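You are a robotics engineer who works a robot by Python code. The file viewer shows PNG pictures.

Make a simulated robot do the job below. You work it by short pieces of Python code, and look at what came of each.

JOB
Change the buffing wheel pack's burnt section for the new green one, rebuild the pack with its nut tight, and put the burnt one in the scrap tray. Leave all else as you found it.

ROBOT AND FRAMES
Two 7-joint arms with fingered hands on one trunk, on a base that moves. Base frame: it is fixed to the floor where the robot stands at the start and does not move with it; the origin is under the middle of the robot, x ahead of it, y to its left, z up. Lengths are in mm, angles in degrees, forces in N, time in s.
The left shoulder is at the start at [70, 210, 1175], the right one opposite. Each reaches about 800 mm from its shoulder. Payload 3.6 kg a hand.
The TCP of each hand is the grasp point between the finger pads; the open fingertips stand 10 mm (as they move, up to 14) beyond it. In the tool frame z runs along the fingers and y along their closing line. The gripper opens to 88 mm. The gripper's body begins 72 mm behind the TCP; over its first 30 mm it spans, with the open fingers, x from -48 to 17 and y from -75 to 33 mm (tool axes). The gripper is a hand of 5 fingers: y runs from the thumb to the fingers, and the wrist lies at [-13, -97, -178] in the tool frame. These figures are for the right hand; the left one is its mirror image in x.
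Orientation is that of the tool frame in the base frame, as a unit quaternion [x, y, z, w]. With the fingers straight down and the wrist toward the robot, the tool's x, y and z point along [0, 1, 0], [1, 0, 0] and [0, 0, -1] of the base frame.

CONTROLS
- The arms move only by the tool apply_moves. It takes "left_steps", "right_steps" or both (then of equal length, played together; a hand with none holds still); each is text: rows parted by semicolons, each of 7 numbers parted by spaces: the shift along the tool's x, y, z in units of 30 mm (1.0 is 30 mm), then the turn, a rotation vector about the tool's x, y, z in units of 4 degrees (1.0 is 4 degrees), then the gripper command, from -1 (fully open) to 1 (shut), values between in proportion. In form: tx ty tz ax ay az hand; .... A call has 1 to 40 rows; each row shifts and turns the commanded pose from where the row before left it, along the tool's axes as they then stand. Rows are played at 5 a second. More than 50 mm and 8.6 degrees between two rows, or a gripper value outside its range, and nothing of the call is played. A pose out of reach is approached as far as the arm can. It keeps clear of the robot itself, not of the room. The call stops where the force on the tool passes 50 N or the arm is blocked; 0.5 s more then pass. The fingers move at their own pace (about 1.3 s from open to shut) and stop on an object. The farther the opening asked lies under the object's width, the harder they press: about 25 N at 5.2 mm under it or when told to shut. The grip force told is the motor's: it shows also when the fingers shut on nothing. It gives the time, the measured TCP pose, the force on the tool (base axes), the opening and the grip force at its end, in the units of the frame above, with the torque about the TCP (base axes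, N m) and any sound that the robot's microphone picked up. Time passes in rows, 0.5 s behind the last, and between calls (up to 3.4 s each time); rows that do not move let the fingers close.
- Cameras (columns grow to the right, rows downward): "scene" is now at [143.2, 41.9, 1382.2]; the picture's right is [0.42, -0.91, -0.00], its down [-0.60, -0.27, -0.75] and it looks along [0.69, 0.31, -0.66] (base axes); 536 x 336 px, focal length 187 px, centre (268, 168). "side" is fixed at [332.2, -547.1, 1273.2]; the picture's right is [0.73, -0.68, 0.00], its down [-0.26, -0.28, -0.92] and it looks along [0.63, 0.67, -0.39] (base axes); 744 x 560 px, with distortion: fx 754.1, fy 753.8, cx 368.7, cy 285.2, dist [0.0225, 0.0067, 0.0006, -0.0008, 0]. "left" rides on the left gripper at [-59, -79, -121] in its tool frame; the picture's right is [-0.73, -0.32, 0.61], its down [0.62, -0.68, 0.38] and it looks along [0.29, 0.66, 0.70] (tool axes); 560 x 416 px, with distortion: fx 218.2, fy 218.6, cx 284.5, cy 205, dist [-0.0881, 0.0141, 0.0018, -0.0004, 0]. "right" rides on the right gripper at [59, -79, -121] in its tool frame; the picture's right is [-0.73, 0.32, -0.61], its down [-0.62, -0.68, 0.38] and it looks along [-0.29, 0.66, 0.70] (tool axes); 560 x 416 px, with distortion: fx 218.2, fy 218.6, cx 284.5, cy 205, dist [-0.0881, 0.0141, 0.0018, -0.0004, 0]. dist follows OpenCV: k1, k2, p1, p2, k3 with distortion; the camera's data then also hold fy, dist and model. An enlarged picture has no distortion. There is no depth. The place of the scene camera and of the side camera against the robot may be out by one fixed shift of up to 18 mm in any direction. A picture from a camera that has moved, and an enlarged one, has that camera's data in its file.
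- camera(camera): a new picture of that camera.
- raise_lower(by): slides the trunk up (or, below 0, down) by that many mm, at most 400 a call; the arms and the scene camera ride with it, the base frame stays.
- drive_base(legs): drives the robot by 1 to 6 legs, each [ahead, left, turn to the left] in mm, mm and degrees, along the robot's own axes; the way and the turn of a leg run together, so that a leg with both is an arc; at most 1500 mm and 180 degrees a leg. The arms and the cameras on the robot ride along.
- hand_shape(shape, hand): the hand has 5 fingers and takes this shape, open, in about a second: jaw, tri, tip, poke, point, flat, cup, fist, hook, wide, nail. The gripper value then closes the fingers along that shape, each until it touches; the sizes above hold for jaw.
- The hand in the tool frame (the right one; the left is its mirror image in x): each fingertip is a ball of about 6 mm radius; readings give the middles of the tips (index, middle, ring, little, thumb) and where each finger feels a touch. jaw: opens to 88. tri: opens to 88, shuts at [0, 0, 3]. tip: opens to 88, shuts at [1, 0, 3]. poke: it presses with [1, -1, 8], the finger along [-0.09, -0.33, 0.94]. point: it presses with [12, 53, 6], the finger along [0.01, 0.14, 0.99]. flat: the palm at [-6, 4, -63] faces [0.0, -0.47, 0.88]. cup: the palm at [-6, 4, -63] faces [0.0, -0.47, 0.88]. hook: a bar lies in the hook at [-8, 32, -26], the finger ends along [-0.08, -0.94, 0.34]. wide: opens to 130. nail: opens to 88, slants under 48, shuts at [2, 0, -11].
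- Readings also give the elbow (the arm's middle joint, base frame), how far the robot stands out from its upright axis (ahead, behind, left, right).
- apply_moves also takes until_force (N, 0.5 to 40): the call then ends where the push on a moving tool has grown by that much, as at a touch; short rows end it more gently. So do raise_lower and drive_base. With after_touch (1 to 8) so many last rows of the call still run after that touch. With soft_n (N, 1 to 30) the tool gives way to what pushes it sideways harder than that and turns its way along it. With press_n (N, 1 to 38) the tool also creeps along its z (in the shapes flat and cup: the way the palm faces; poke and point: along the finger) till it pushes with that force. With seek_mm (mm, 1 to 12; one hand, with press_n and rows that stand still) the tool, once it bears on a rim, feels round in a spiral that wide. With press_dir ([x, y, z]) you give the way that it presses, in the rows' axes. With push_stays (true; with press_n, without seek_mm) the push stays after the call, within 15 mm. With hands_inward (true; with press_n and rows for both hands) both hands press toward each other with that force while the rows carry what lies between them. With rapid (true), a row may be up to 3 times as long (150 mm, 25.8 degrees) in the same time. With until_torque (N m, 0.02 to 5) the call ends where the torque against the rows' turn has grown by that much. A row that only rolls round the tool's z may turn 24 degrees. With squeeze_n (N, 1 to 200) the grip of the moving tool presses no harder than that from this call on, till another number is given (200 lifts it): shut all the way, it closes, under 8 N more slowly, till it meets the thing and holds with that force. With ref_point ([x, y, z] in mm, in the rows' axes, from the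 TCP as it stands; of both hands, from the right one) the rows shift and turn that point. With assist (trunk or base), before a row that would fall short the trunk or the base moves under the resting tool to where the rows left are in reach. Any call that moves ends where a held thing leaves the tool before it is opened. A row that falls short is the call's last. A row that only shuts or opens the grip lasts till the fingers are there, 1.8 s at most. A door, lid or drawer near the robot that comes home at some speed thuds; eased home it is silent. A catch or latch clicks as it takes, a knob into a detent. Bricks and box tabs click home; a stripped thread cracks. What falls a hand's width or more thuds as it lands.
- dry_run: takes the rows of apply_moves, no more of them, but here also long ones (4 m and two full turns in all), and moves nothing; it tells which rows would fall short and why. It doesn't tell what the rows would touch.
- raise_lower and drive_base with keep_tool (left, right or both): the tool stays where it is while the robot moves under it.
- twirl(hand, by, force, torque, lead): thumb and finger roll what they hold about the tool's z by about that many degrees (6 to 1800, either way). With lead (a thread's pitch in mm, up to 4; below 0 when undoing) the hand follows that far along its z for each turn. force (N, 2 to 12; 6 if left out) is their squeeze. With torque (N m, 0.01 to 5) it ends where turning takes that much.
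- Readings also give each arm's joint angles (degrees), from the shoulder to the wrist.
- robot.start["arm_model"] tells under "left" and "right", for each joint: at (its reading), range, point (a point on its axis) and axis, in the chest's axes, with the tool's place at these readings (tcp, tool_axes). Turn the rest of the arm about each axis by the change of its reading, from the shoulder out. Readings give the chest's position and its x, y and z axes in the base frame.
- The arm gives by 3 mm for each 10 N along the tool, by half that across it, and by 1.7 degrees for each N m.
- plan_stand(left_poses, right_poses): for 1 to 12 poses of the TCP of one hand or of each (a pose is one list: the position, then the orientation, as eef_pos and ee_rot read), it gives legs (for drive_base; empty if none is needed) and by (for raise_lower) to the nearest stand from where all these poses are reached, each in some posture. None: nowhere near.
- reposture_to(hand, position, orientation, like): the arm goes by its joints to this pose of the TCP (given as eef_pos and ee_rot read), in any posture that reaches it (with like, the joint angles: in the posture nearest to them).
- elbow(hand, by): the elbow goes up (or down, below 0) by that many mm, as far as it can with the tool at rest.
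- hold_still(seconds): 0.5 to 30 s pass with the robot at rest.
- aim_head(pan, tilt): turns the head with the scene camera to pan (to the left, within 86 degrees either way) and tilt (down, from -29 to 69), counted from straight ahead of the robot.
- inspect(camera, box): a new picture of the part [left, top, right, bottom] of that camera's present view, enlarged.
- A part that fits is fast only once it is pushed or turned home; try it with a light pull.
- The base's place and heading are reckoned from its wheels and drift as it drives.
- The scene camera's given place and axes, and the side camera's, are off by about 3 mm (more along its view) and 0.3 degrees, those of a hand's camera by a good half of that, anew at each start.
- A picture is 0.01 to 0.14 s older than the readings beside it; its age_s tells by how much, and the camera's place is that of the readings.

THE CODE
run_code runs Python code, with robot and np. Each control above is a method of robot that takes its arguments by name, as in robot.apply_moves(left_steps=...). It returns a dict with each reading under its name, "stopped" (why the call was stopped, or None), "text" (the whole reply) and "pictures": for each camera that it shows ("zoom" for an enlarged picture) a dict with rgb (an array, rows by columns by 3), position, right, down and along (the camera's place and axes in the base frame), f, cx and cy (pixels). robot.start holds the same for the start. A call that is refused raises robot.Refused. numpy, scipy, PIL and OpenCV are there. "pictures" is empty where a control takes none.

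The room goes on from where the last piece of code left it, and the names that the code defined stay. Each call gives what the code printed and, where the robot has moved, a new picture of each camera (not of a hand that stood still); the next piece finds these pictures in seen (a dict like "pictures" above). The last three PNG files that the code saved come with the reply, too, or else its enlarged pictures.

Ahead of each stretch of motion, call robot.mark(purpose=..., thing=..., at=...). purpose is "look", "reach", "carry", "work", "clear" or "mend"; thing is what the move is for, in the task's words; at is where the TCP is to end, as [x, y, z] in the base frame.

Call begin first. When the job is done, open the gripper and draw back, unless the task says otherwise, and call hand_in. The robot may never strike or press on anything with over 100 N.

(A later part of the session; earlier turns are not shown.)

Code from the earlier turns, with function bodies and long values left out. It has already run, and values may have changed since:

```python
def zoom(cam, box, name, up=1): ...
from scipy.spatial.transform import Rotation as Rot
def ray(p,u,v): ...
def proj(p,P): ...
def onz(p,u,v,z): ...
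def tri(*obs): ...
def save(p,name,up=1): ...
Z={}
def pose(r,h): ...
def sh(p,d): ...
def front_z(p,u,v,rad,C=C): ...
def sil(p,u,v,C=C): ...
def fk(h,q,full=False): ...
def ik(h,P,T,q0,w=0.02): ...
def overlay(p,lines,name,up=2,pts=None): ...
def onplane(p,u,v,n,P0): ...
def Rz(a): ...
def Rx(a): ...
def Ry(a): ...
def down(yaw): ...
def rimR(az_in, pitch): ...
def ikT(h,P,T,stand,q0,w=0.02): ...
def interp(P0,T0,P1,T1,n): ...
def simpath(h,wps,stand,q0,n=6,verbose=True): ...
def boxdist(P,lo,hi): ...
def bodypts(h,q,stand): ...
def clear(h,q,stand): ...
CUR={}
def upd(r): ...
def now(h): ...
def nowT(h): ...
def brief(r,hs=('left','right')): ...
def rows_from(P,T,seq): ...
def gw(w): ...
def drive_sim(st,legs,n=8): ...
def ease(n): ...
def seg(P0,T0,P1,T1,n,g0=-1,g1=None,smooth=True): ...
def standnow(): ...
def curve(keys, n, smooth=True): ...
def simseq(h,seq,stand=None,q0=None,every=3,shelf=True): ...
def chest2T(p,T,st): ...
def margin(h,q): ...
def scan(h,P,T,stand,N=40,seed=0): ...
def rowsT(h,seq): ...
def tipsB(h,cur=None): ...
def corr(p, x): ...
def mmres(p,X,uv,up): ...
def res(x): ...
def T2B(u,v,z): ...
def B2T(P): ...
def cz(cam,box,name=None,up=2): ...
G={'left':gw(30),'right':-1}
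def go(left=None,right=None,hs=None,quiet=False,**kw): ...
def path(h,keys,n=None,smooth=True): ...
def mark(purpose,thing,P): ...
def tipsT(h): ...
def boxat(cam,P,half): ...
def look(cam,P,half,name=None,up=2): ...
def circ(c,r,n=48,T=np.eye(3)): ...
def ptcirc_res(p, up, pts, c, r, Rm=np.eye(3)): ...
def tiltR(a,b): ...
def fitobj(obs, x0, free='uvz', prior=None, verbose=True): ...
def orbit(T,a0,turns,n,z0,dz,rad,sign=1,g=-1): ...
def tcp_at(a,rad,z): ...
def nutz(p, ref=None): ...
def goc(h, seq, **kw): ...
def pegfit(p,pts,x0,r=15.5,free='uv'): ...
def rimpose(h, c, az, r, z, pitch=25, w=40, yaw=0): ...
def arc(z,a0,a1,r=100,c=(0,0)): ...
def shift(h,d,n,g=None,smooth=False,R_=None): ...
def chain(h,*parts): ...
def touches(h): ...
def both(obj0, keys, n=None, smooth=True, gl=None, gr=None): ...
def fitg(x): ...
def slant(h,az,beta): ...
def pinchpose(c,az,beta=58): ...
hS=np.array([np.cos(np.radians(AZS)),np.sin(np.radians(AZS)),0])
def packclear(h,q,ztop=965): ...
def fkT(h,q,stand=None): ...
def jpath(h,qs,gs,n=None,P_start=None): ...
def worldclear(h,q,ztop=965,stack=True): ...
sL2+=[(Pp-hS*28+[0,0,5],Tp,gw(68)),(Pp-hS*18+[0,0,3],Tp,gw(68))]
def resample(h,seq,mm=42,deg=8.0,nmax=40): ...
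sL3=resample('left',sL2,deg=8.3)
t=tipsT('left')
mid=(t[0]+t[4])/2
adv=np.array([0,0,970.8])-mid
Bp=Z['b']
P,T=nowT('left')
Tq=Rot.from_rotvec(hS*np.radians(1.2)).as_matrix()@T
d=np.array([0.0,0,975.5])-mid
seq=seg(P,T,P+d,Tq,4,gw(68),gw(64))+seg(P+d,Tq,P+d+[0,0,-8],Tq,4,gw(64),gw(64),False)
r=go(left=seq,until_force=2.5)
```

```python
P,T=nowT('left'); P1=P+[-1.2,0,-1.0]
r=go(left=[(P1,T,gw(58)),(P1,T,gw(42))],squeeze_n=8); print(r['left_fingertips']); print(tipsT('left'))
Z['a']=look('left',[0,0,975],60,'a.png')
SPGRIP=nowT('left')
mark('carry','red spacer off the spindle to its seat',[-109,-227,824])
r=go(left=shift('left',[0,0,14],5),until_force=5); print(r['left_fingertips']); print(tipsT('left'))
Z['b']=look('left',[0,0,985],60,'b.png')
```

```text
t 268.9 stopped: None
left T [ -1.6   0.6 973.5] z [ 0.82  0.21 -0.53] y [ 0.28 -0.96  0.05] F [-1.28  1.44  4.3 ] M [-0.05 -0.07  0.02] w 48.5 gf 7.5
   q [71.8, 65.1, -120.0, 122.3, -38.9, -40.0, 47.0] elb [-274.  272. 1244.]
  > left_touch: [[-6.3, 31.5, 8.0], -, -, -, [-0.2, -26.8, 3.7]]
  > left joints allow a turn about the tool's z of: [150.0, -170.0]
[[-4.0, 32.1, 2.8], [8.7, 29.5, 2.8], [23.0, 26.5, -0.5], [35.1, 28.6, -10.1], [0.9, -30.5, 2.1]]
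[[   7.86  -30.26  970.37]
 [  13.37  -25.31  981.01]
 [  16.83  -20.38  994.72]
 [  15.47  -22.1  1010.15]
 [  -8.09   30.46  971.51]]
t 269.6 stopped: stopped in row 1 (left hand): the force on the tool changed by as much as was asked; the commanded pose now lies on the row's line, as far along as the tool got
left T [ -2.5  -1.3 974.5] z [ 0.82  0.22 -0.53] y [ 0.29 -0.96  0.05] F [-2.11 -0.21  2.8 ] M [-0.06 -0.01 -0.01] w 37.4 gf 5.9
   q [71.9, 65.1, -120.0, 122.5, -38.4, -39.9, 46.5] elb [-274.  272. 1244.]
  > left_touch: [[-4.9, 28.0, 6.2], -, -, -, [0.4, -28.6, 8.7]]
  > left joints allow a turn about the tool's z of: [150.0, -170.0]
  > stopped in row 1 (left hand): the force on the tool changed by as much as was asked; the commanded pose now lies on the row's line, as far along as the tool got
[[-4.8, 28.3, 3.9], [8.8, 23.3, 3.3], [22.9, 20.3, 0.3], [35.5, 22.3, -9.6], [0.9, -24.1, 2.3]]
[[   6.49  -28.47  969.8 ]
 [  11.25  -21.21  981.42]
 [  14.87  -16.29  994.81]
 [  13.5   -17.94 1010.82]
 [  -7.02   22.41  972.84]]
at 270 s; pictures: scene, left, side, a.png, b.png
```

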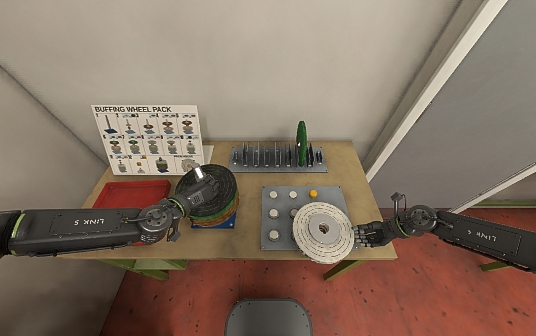

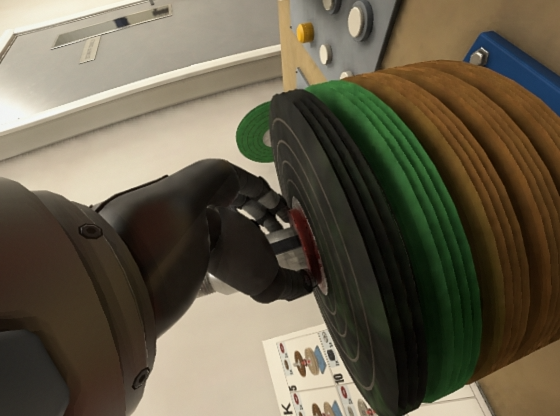

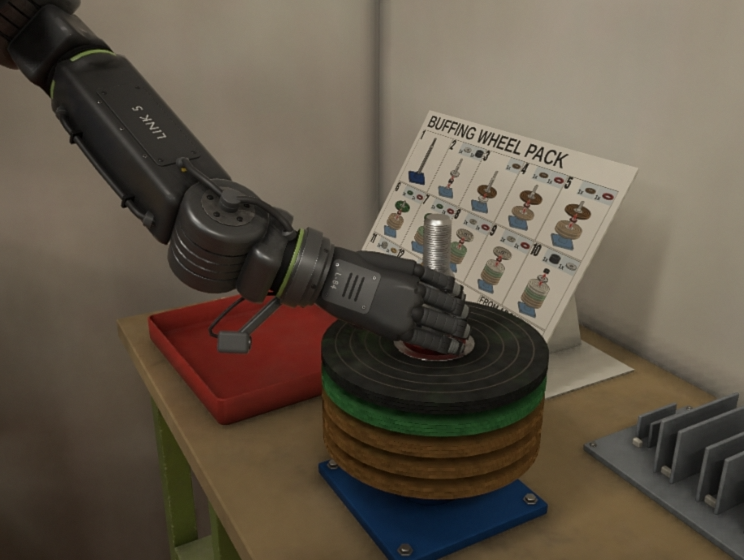

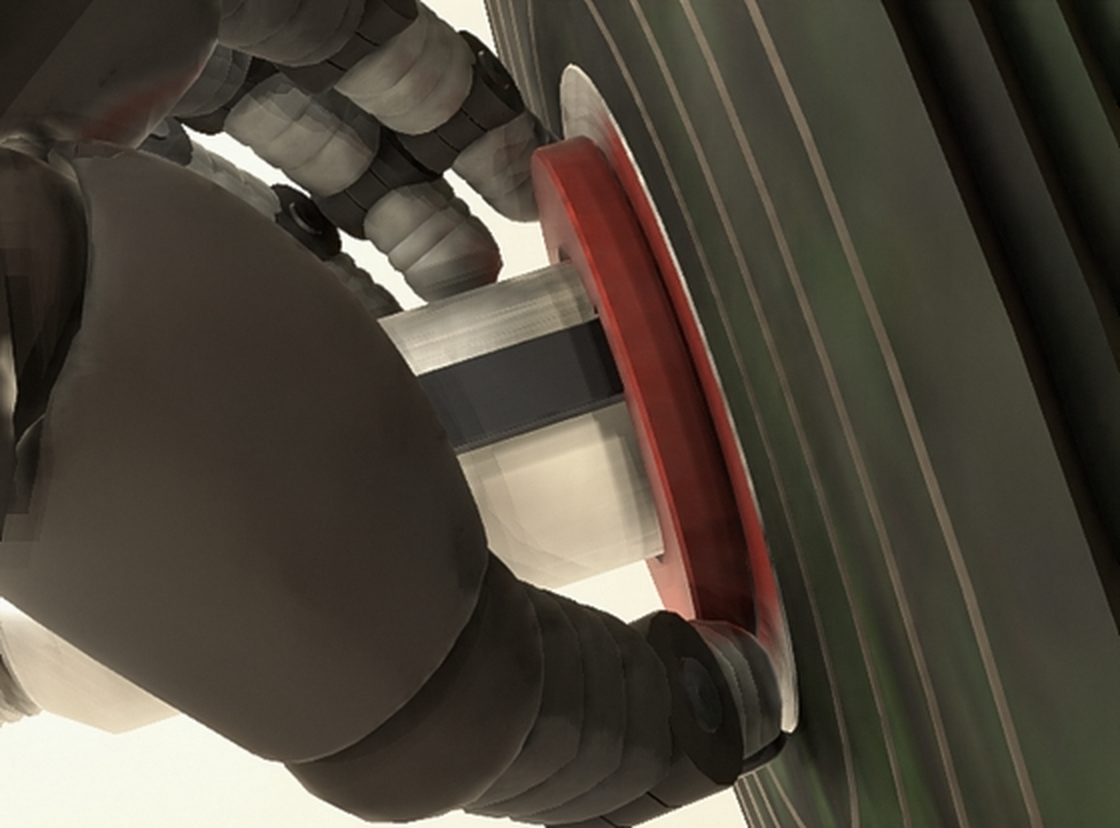

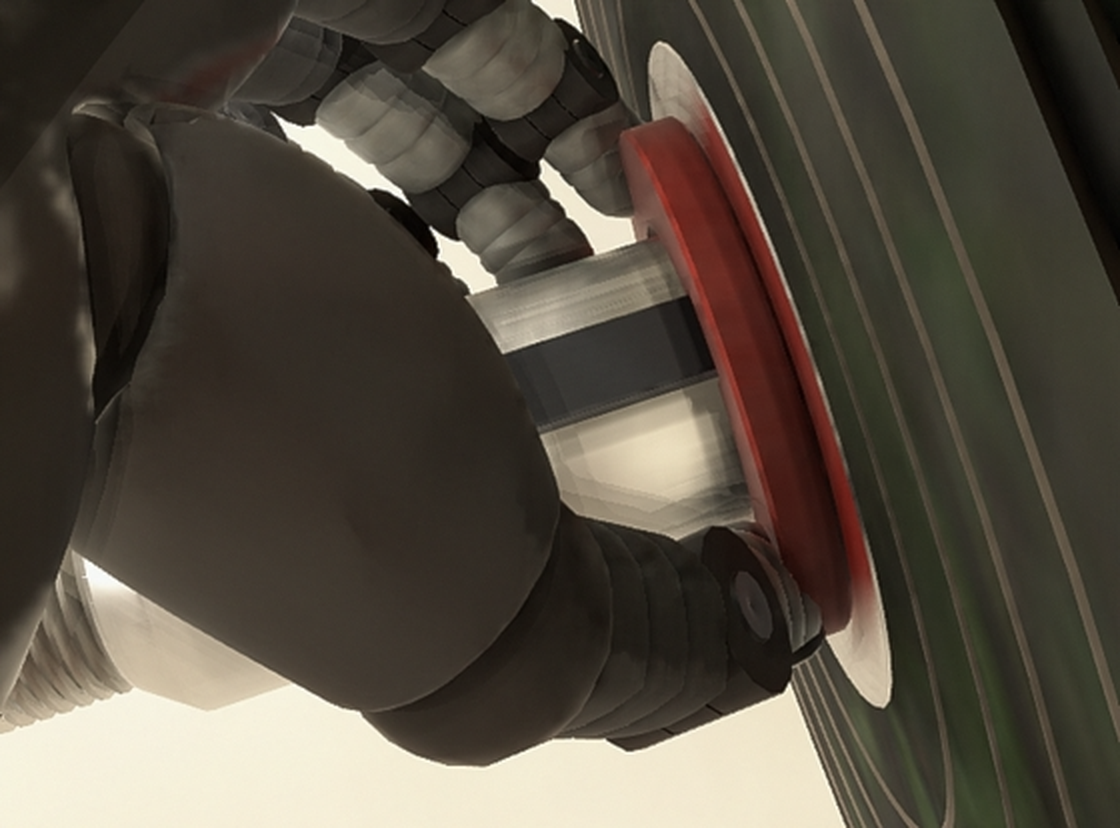

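```python
mark('mend','red spacer: grip anew, lower',[0,0,970])
P,T=nowT('left')
Tq=Rot.from_rotvec(-hS*np.radians(2.2)).as_matrix()@T
off=np.array([-2.2,0,2.7]); m0=P+T@off
def atmid(m,T): return np.array(m,float)-T@off
print('dz idx,thumb',(Tq@np.array([[-4.8,34,3],[0.3,-34,2.7]]).T).T[:,2])
seq=[(atmid([-0.5,0,973],T),T,gw(57)),(atmid([0,0,972],Tq),Tq,gw(57))]+seg(atmid([0,0,972],Tq),Tq,atmid([0,0,962],Tq),Tq,6,gw(57),smooth=False)
r=go(left=seq[:2],squeeze_n=12); print(tipsT('left')[[0,1,4]])
P,T=nowT('left'); t=tipsT('left'); m=(t[0]+t[4])/2
r=go(left=seg(P,T,P+[-m[0],-m[1],963.5-m[2]],T,5,gw(57),smooth=False)); print(tipsT('left')[[0,1,4]])
Z['b']=look('left',[0,0,975],60,'b.png')
```

```text
dz idx,thumb [-2.62 -4.19]
t 270.6 stopped: None
left T [ -0.6   0.6 974.2] z [ 0.83  0.2  -0.53] y [ 0.28 -0.96  0.08] F [-0.49 -0.53  0.4 ] M [ 0.01 -0.02 -0.02] w 53.8 gf 0.1
   q [70.8, 65.8, -118.9, 121.8, -41.4, -38.7, 49.8] elb [-276.  274. 1243.]
  > left joints allow a turn about the tool's z of: [150.0, -170.0]
[[ 10.17 -34.46 971.33]
 [ 15.87 -27.24 982.65]
 [ -8.28  34.51 971.85]]
t 272.3 stopped: None
left T [ -4.2   2.1 970.7] z [ 0.83  0.2  -0.52] y [ 0.28 -0.96  0.08] F [ 0.59  0.97 11.9 ] M [ 0.01 -0.09 -0.03] w 56.2 gf 0.0
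   q [69.3, 65.5, -118.5, 121.1, -43.2, -39.4, 50.8] elb [-277.  272. 1243.]
  > left_touch: [[-6.0, 38.6, 9.0], -, -, -, [1.9, -38.6, 8.5]]
  > left joints allow a turn about the tool's z of: [150.0, -170.0]
[[  7.01 -31.66 969.66]
 [ 12.47 -27.42 979.26]
 [-10.46  36.52 970.74]]
at 272 s; pictures: scene, left, side, b.png
```

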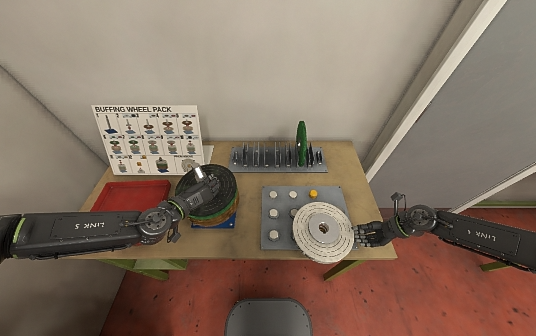

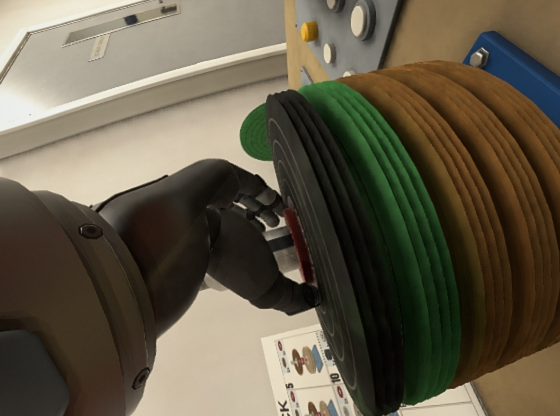

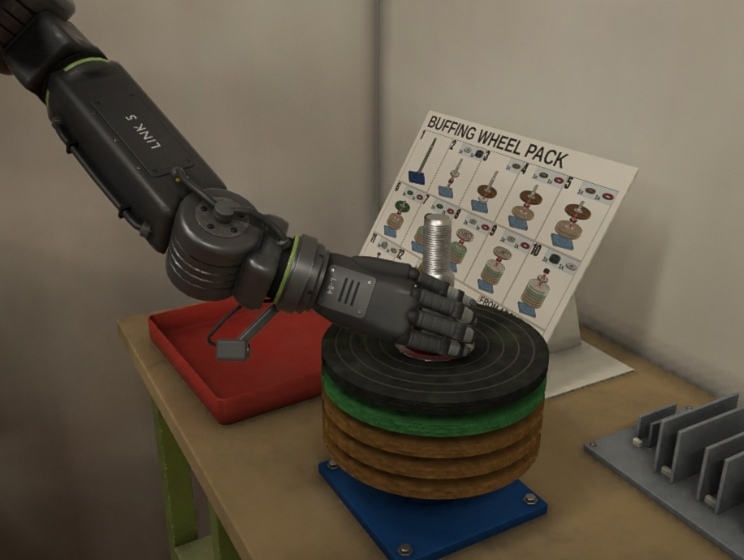

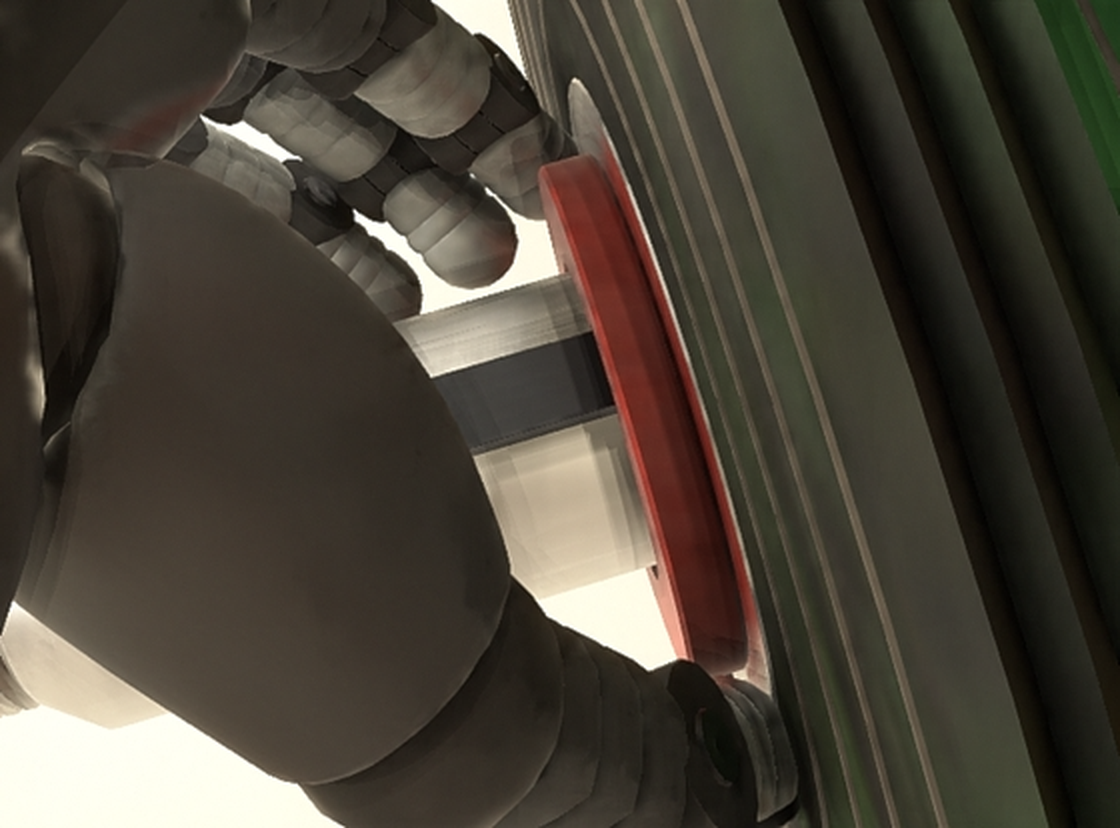

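```python
P,T=nowT('left'); P1=P+[0.3,-0.8,5.3]
r=go(left=seg(P,T,P1,T,2,gw(57),smooth=False)); print(tipsT('left')[[0,1,4]])
P,T=nowT('left'); t=tipsT('left'); m=(t[0]+t[4])/2; P1=P+[-m[0],-m[1],0]
r=go(left=[(P1,T,gw(52)),(P1,T,gw(44)),(P1,T,gw(44)),(P1,T,gw(44))],squeeze_n=3.5); print(tipsT('left')[[0,1,4]])
Z['b']=look('left',[0,0,975],60,'b.png')
```

```text
t 273.4 stopped: None
left T [ -1.9   1.1 970.9] z [ 0.83  0.2  -0.53] y [ 0.28 -0.96  0.08] F [-0.53  0.9   4.7 ] M [-0.02 -0.03  0.02] w 50.3 gf 2.0
   q [69.8, 65.6, -118.4, 121.6, -42.1, -39.2, 50.1] elb [-276.  275. 1241.]
  > left_touch: [[-6.0, 33.0, 7.3], -, -, -, [2.6, -28.2, 5.3]]
  > left joints allow a turn about the tool's z of: [150.0, -170.0]
[[  7.48 -30.7  968.19]
 [ 13.86 -24.94 979.23]
 [ -7.32  31.58 969.52]]
t 274.3 stopped: None
left T [ -1.9   0.6 970.8] z [ 0.83  0.2  -0.53] y [ 0.28 -0.96  0.08] F [-0.31  0.85  3.1 ] M [-0.03 -0.03  0.01] w 48.7 gf 3.3
   q [69.8, 65.6, -118.5, 121.7, -41.9, -39.3, 49.9] elb [-276.  275. 1241.]
  > left_touch: [[-5.5, 33.5, 6.5], -, -, -, [1.5, -29.3, 4.9]]
  > left joints allow a turn about the tool's z of: [150.0, -170.0]
[[  7.51 -31.21 968.09]
 [ 12.94 -23.43 979.16]
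 [ -7.75  31.59 969.66]]
at 274 s; pictures: scene, left, side, b.png
```

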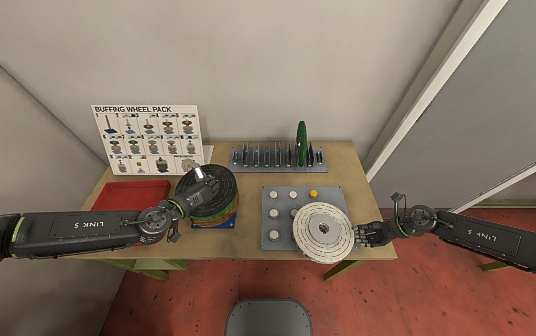

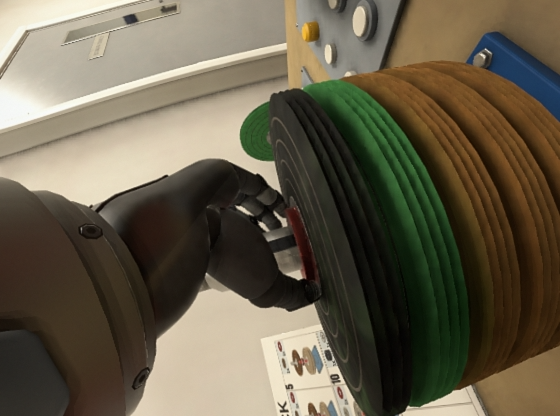

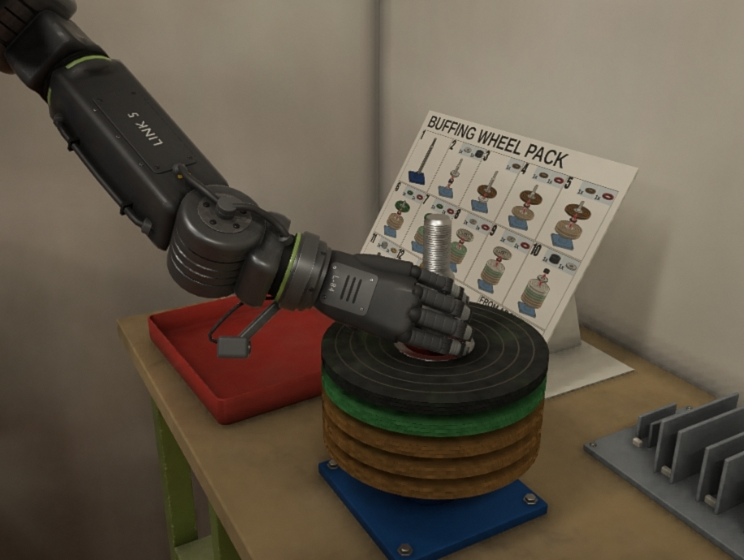

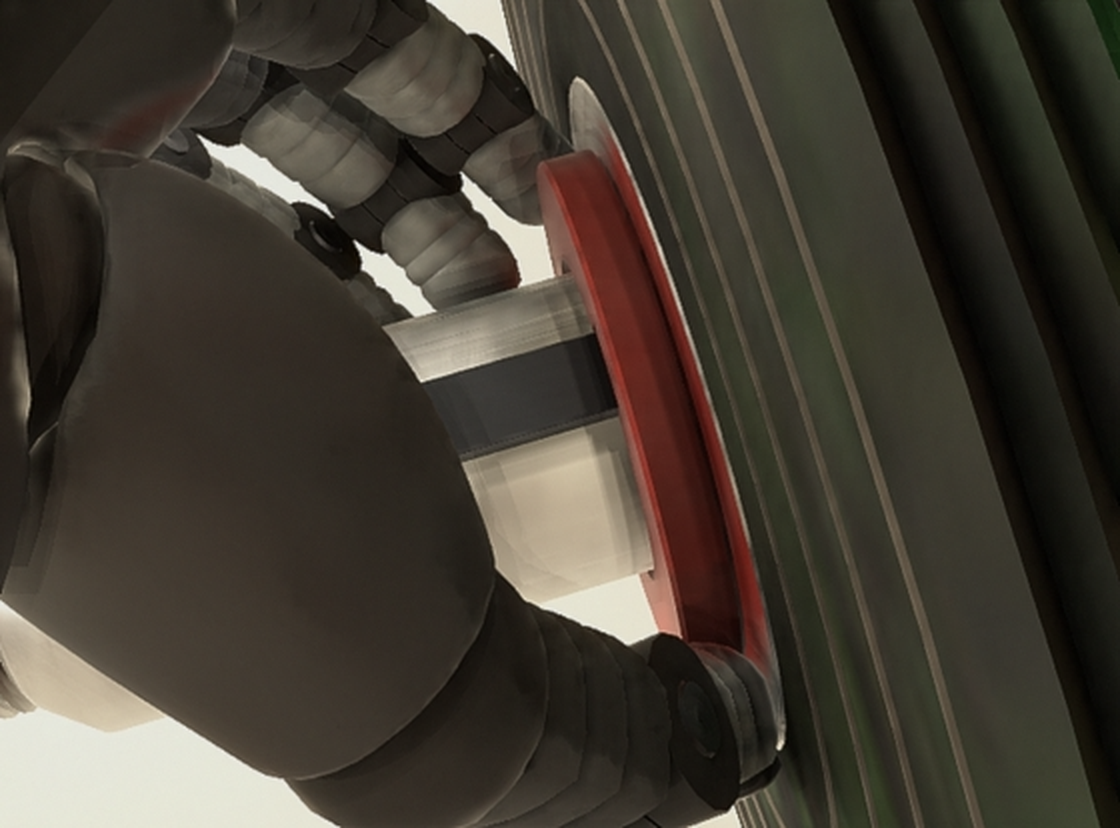

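```python
SPGRIP=nowT('left'); SPTIPS=tipsT('left')
mark('carry','red spacer off the spindle to its seat',[-109,-227,824])
r=go(left=shift('left',[0,0,17],6,smooth=True)); print(tipsT('left')[[0,1,4]])
Z['b']=look('left',[0,0,985],60,'b.png')
```

```text
t 275.9 stopped: None
left T [ -1.8   0.6 989.4] z [ 0.83  0.2  -0.53] y [ 0.29 -0.96  0.08] F [-0.31  1.67 -0.6 ] M [0.02 0.04 0.02] w 48.7 gf 3.2
   q [72.2, 67.2, -118.3, 124.3, -38.0, -38.4, 46.6] elb [-281.  276. 1250.]
  > left_touch: [[-5.1, 28.2, 3.2], -, -, -, [0.6, -26.9, 3.1]]
  > left joints allow a turn about the tool's z of: [150.0, -170.0]
[[  8.03 -30.87 986.24]
 [ 13.12 -23.37 997.7 ]
 [ -9.24  31.89 987.1 ]]
at 276 s; pictures: scene, left, side, b.png
```

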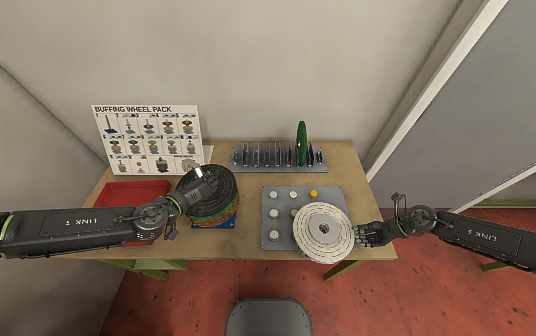

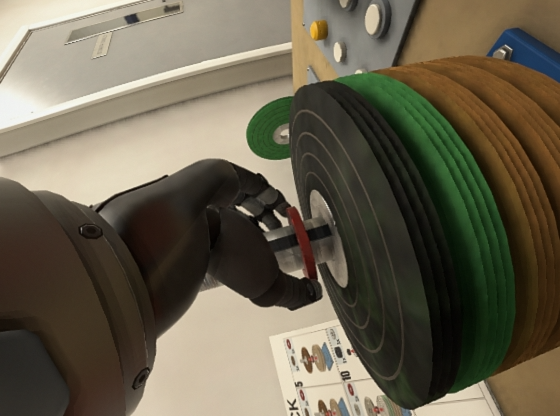

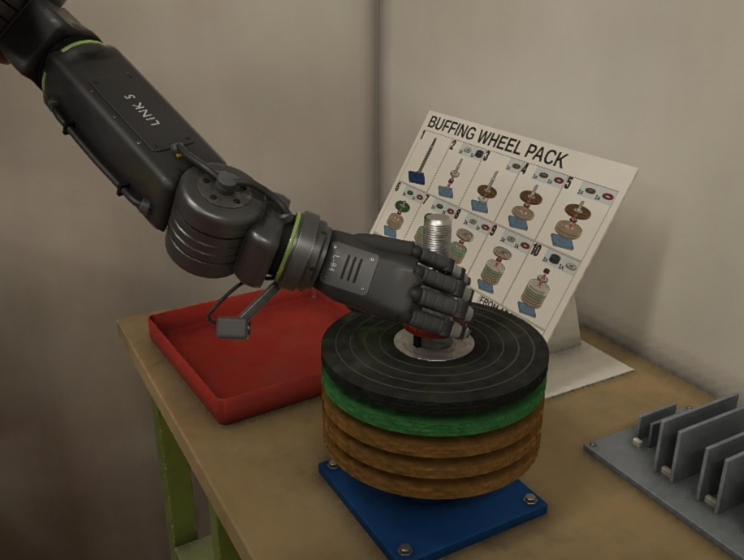

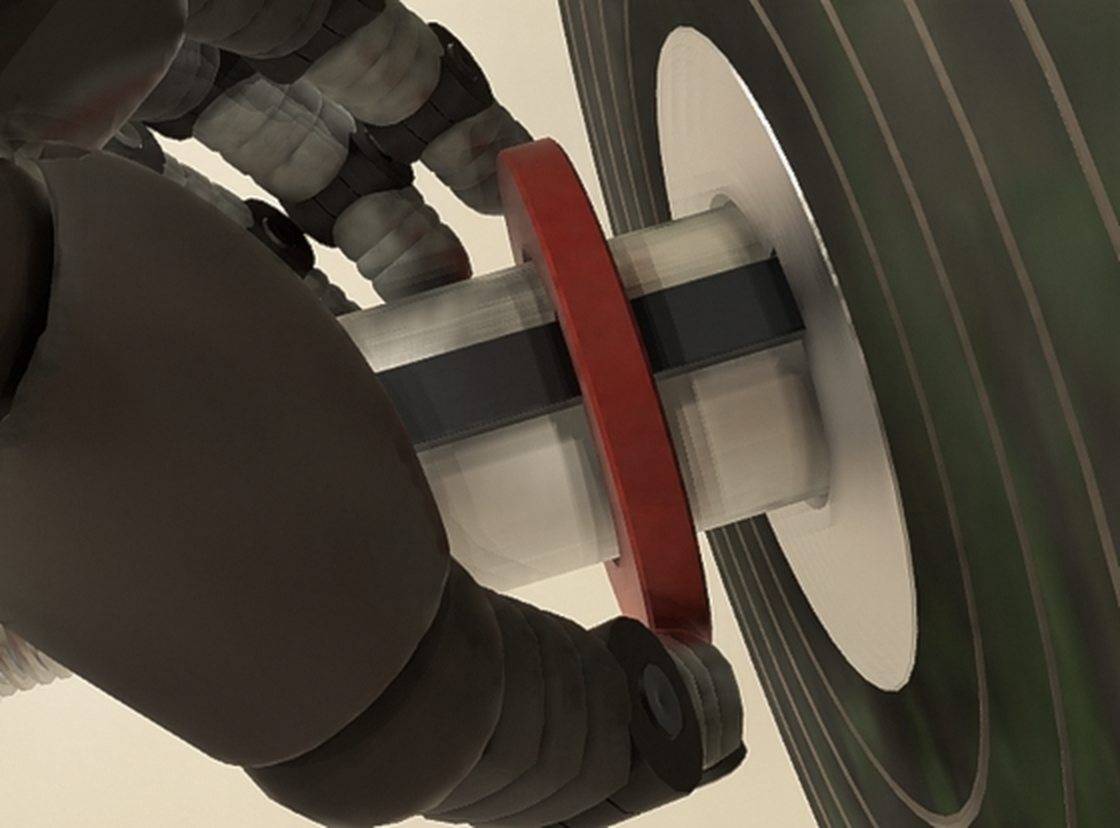

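```python
P,T=nowT('left'); t=tipsT('left'); mo=(t[0]+t[4])/2-P; g=G['left']
up=seg(P,T,P+[0.3,0.5,108],T,12,g)
SF=standnow()
rest=curve([(up[-1][0],T,g),(np.array([-18,-85,1097.]),T,g),(np.array([-70,-195,1005.]),T,g),(np.array([-109.2,-227.4,842])-mo,T,g)],None)
q=np.array(CUR['left_joint angles'])
for i,(p,t_,g_) in enumerate(up+rest):
    q,e1,e2,_=ikT('left',p,t_,SF,q)
    if i%3==2 or i==len(up+rest)-1: print(i,np.round(p),round(e1,1),np.round(q),worldclear('left',q))
d=robot.dry_run(left_steps=rowsT('left',up+rest))['text']; print(d)
r=go(left=up); print(tipsT('left')[[0,1,4]])
Z['b']=look('left',[0,0,1090],60,'b.png'); Z['c']=look('scene',[0,0,1090],22,'c.png')
```

```text
2 [  -2.    1. 1006.] 0.0 [  75.   68. -119.  127.  -34.  -38.   44.] (27, -1, 279, 169, 113)
5 [  -2.    1. 1043.] 0.0 [  82.   71. -119.  132.  -25.  -37.   37.] (64, -2, 296, 206, 100)
8 [  -2.    1. 1081.] 0.0 [  89.   74. -120.  136.  -14.  -36.   30.] (101, 16, 317, 243, 88)
11 [  -1.    1. 1097.] 0.0 [  92.   75. -120.  137.   -9.  -36.   26.] (118, 26, 327, 260, 83)
14 [ -10.  -52. 1097.] 0.0 [  90.   65. -118.  140.   -8.  -49.   29.] (118, 5, 287, 260, 140)
17 [ -39. -142. 1072.] 0.0 [  81.   43. -115.  140.  -11.  -71.   33.] (93, 82, 208, 235, 230)
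20 [ -74. -200.  993.] 0.0 [  64.   29. -116.  129.  -23.  -80.   34.] (69, 142, 107, 157, 266)
23 [-100. -224.  900.] 0.0 [  52.   21. -121.  112.  -34.  -78.   40.] (99, 140, 14, 64, 278)
26 [-110. -227.  845.] 0.0 [  46.   17. -123.  101.  -39.  -76.   46.] (101, 147, 4, 9, 283)
every row is in reach
left fingertips at the last pose, as now bent (base frame): [[626.0, -373.0, 842.0], [634.0, -367.0, 853.0], [638.0, -363.0, 867.0], [637.0, -363.0, 883.0], [626.0, -308.0, 842.0]]
t 278.6 stopped: None
left T [  -1.7    0.7 1095.1] z [ 0.82  0.2  -0.53] y [ 0.28 -0.96  0.08] F [ 0.48 -0.29 -0.4 ] M [0.   0.03 0.01] w 48.2 gf 3.6
   q [93.0, 75.9, -120.0, 137.3, -8.4, -35.5, 25.9] elb [-315.  295. 1293.]
  > left_touch: [[-5.4, 29.0, 4.1], -, -, -, [1.5, -25.8, 3.0]]
  > left joints allow a turn about the tool's z of: [160.0, -60.0]
[[   8.04  -30.77 1091.91]
 [  13.17  -23.28 1103.35]
 [  -7.25   31.57 1093.29]]
at 279 s; pictures: scene, left, side, b.png, c.png
```

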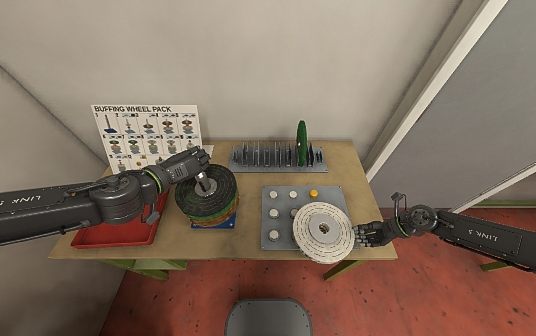

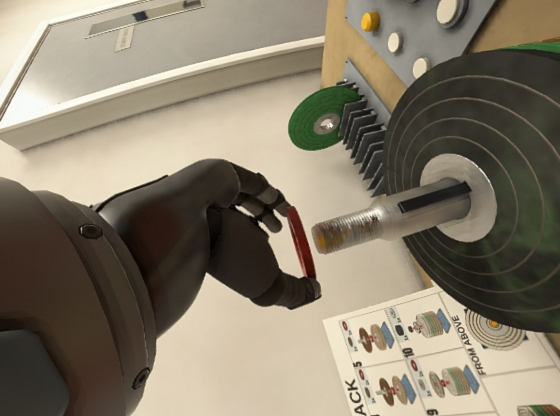

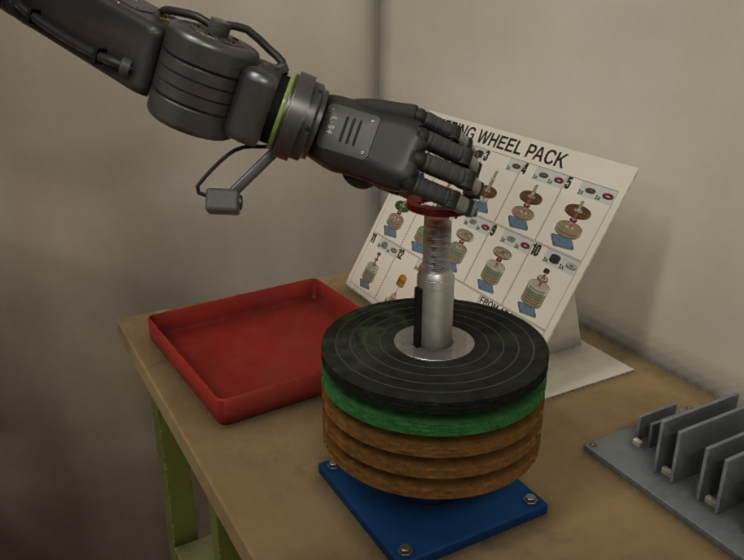

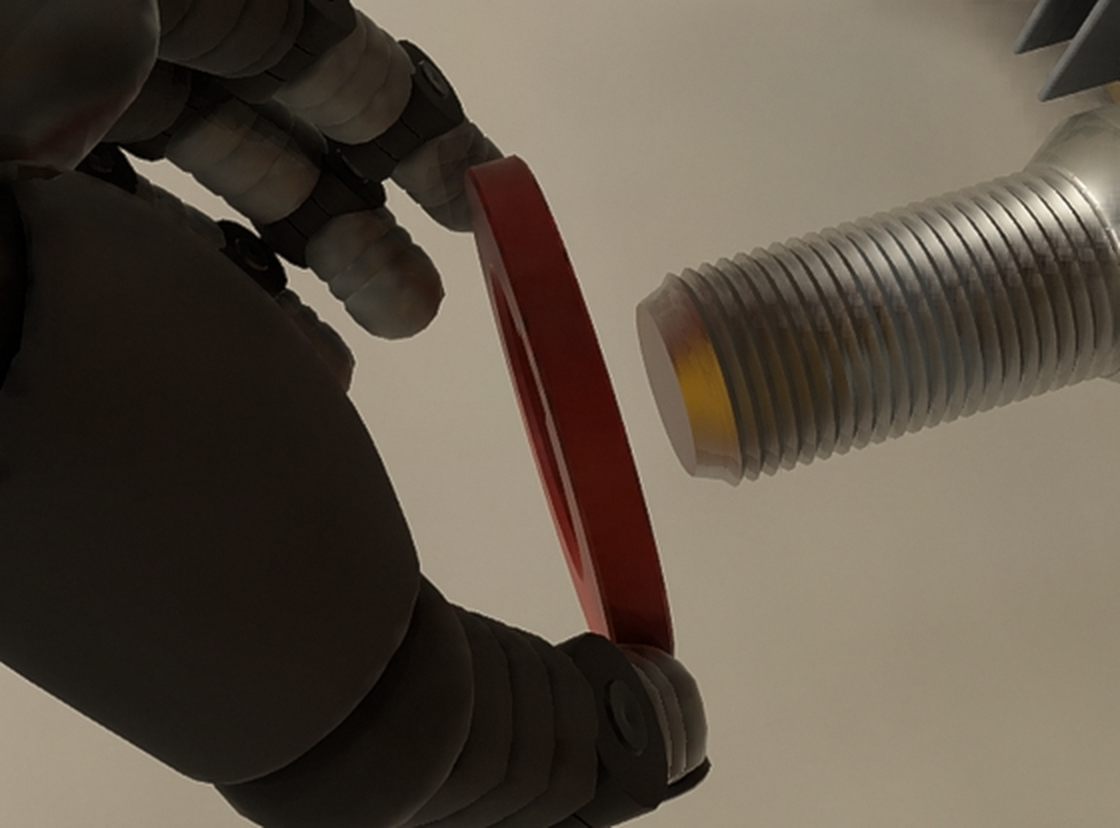

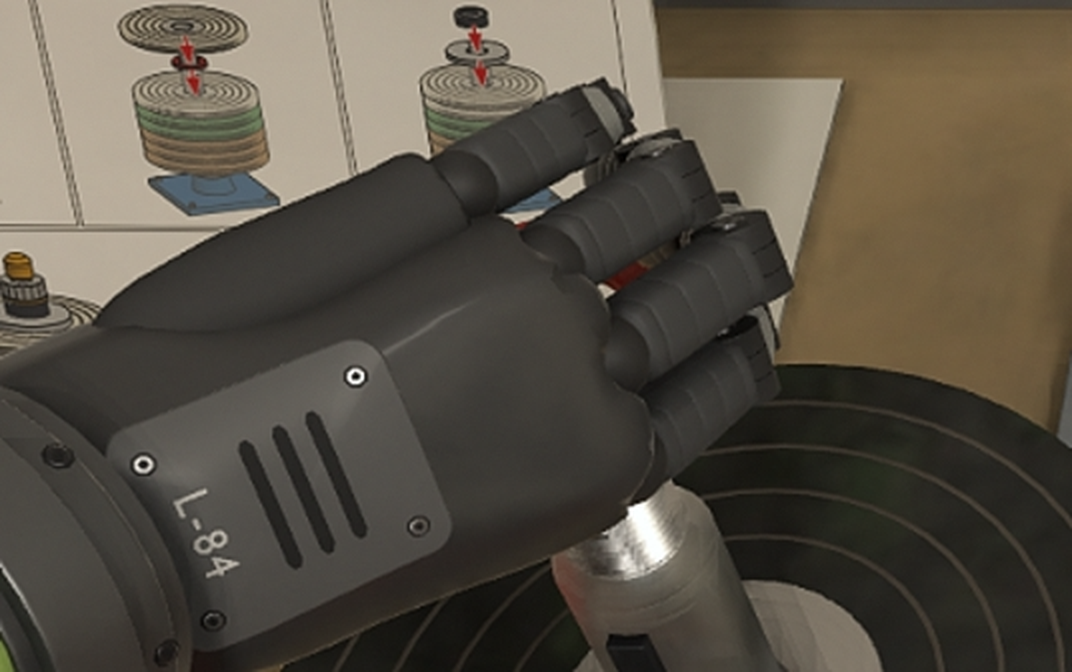

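```python
SPREF=dict(pic=Z['b'],pose=nowT('left'),tips=tipsT('left'))
P,T=nowT('left'); t=tipsT('left'); mo=(t[0]+t[4])/2-P; g=G['left']
rest=path('left',[([-14,-85,1101.],T,g),([-68,-190,1005.],T,g),([-104,-213,890.],T,g),(np.array([-109.2,-224,840])-mo,T,g)],n=20)
r=go(left=rest); print(tipsT('left')[[0,1,4]])
Z['b']=look('left',[-109,-227,830],60,'b.png'); Z['c']=look('scene',[-109,-227,830],22,'c.png')
```

```text
t 283.2 stopped: None
left T [-110.  -226.1  845.5] z [ 0.83  0.2  -0.53] y [ 0.28 -0.96  0.08] F [-0.15 -0.65 -0.2 ] M [ 0.02 -0.04  0.  ] w 47.4 gf 4.2
   q [31.2, 24.5, -103.6, 101.9, -47.6, -64.3, 33.5] elb [-270.  107. 1054.]
  > left_touch: [[-4.1, 29.1, 2.9], -, -, -, [2.1, -26.1, 3.3]]
  > left joints allow a turn about the tool's z of: [130.0, -90.0]
[[-100.32 -257.57  842.36]
 [ -95.2  -250.07  853.81]
 [-116.9  -195.94  843.54]]
at 283 s; pictures: scene, left, side, b.png, c.png
```

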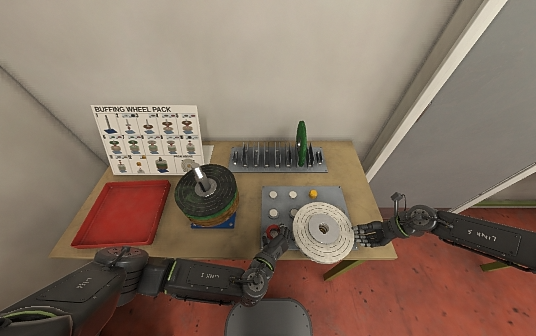

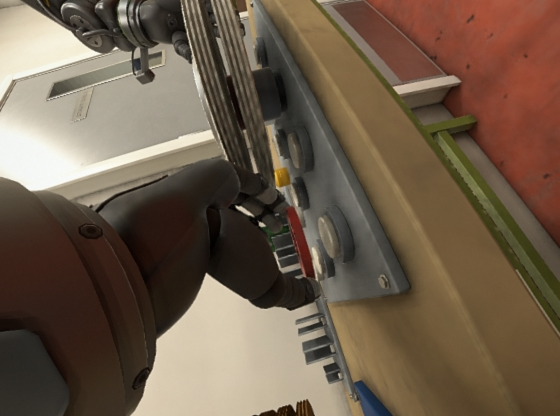

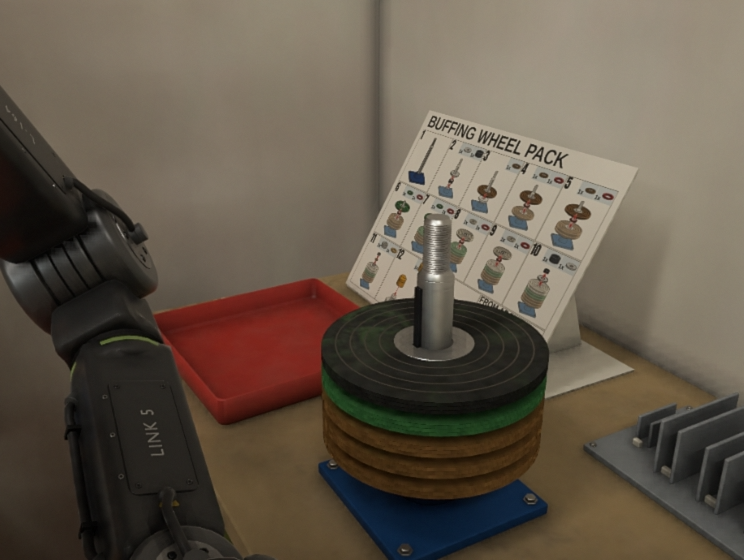

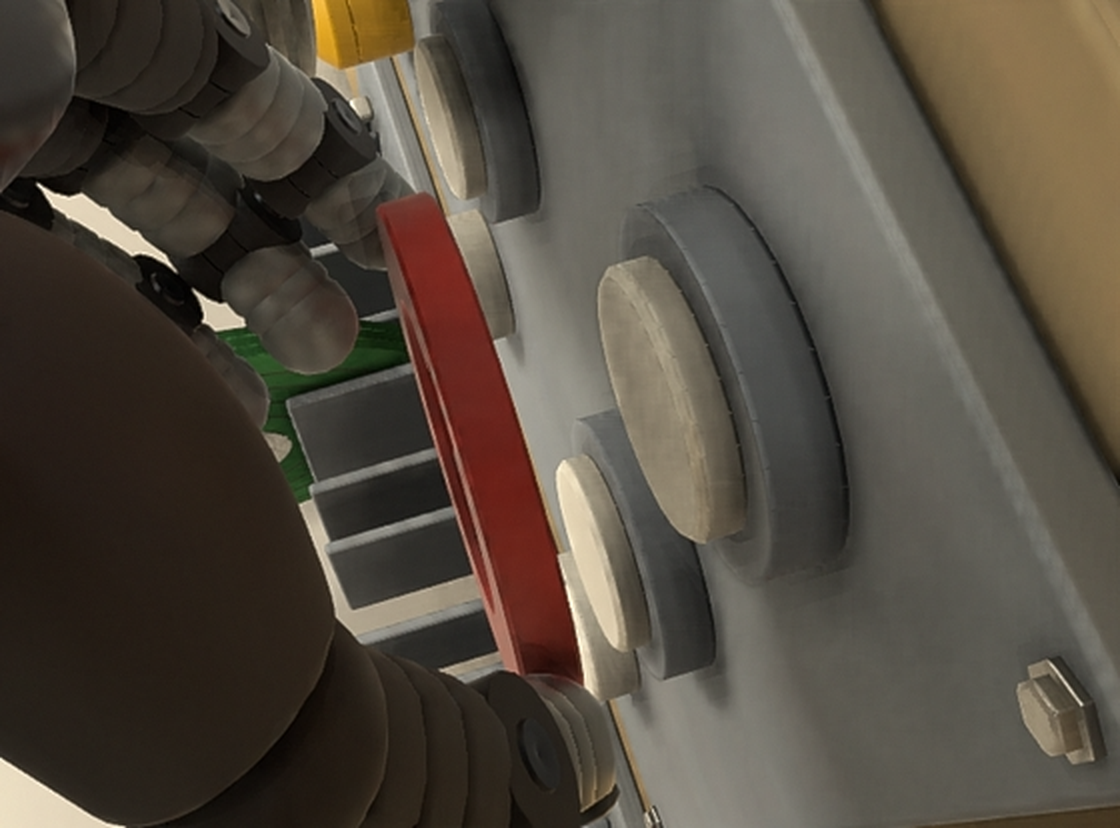

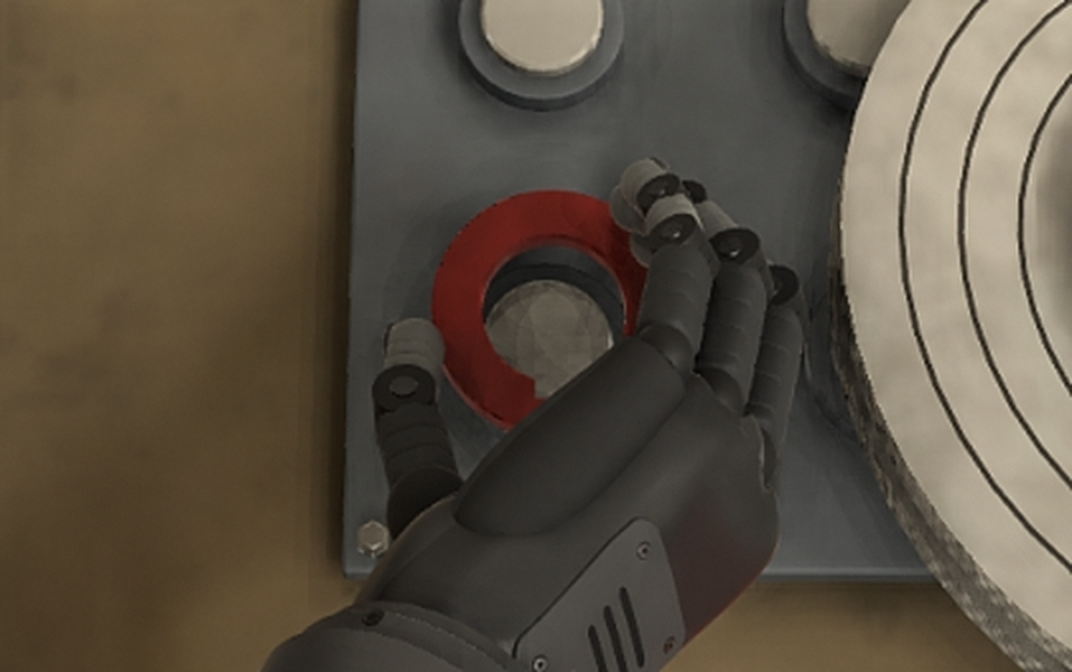

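```python
S_=Z['c']
sp=fitobj([(S_,2,[(432,305),(455,235),(500,199),(555,190),(600,200),(445,370),(500,425)],26,0),(S_,2,[(484,305),(500,260),(550,236),(600,255),(625,300),(495,350)],17,0)],[-109,-227,844],'uv')
pg=fitobj([(S_,2,[(495,310),(520,286),(550,280),(590,296),(612,335)],15.5,0)],[-109,-227,821],'uv')
Bp=Z['b']
sp2=fitobj([(Bp,2,[(376,210),(400,320),(440,450),(505,668)],26,6),(Bp,2,[(425,192),(460,250),(510,390),(560,560),(581,670)],26,0)],[-109,-227,838],'vz')
pg2=fitobj([(Bp,2,[(598,300),(612,266),(625,420),(670,510),(700,542)],15.5,4),(Bp,2,[(700,184),(760,240),(820,370),(850,500)],21.3,-7.8)],[-109,-227,817],'vz')
```

```text
fit [-106.28 -228.95  844.      0.      0.  ] rms 1.48
fit [-107.6  -229.33  821.      0.      0.  ] rms 0.24
fit [-109.   -226.74  837.38    0.      0.  ] rms 0.77
fit [-109.   -224.6   816.51    0.      0.  ] rms 0.35
at 283 s; pictures: none, as the robot has not moved
```

```python
r=go(left=chain('left',([-1.2,1.1,-11],3),([0,0,-11.5],6)),until_force=2); print(tipsT('left')[[0,1,4]])
Z['b']=look('left',[-109,-227,825],60,'b.png'); Z['c']=look('scene',[-109,-227,825],22,'c.png')
```

```text
t 286.0 stopped: stopped in row 9 (left hand): the force on the tool changed by as much as was asked; the commanded pose now lies on the row's line, as far along as the tool got
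left T [-111.8 -222.8  822.6] z [ 0.83  0.2  -0.53] y [ 0.28 -0.96  0.08] F [-0.37 -1.43  0.4 ] M [-0.02  0.    0.03] w 47.4 gf 3.5
   q [30.5, 23.6, -104.8, 97.4, -50.0, -63.0, 37.5] elb [-271.   98. 1048.]
  > left_touch: [[-3.7, 30.6, 2.8], -, -, -, [2.2, -25.2, 2.6]]
  > left joints allow a turn about the tool's z of: [130.0, -90.0]
  > stopped in row 9 (left hand): the force on the tool changed by as much as was asked; the commanded pose now lies on the row's line, as far along as the tool got
[[-101.85 -255.67  819.82]
 [ -96.93 -246.79  830.91]
 [-117.65 -193.48  821.11]]
at 286 s; pictures: scene, left, side, b.png, c.png
```

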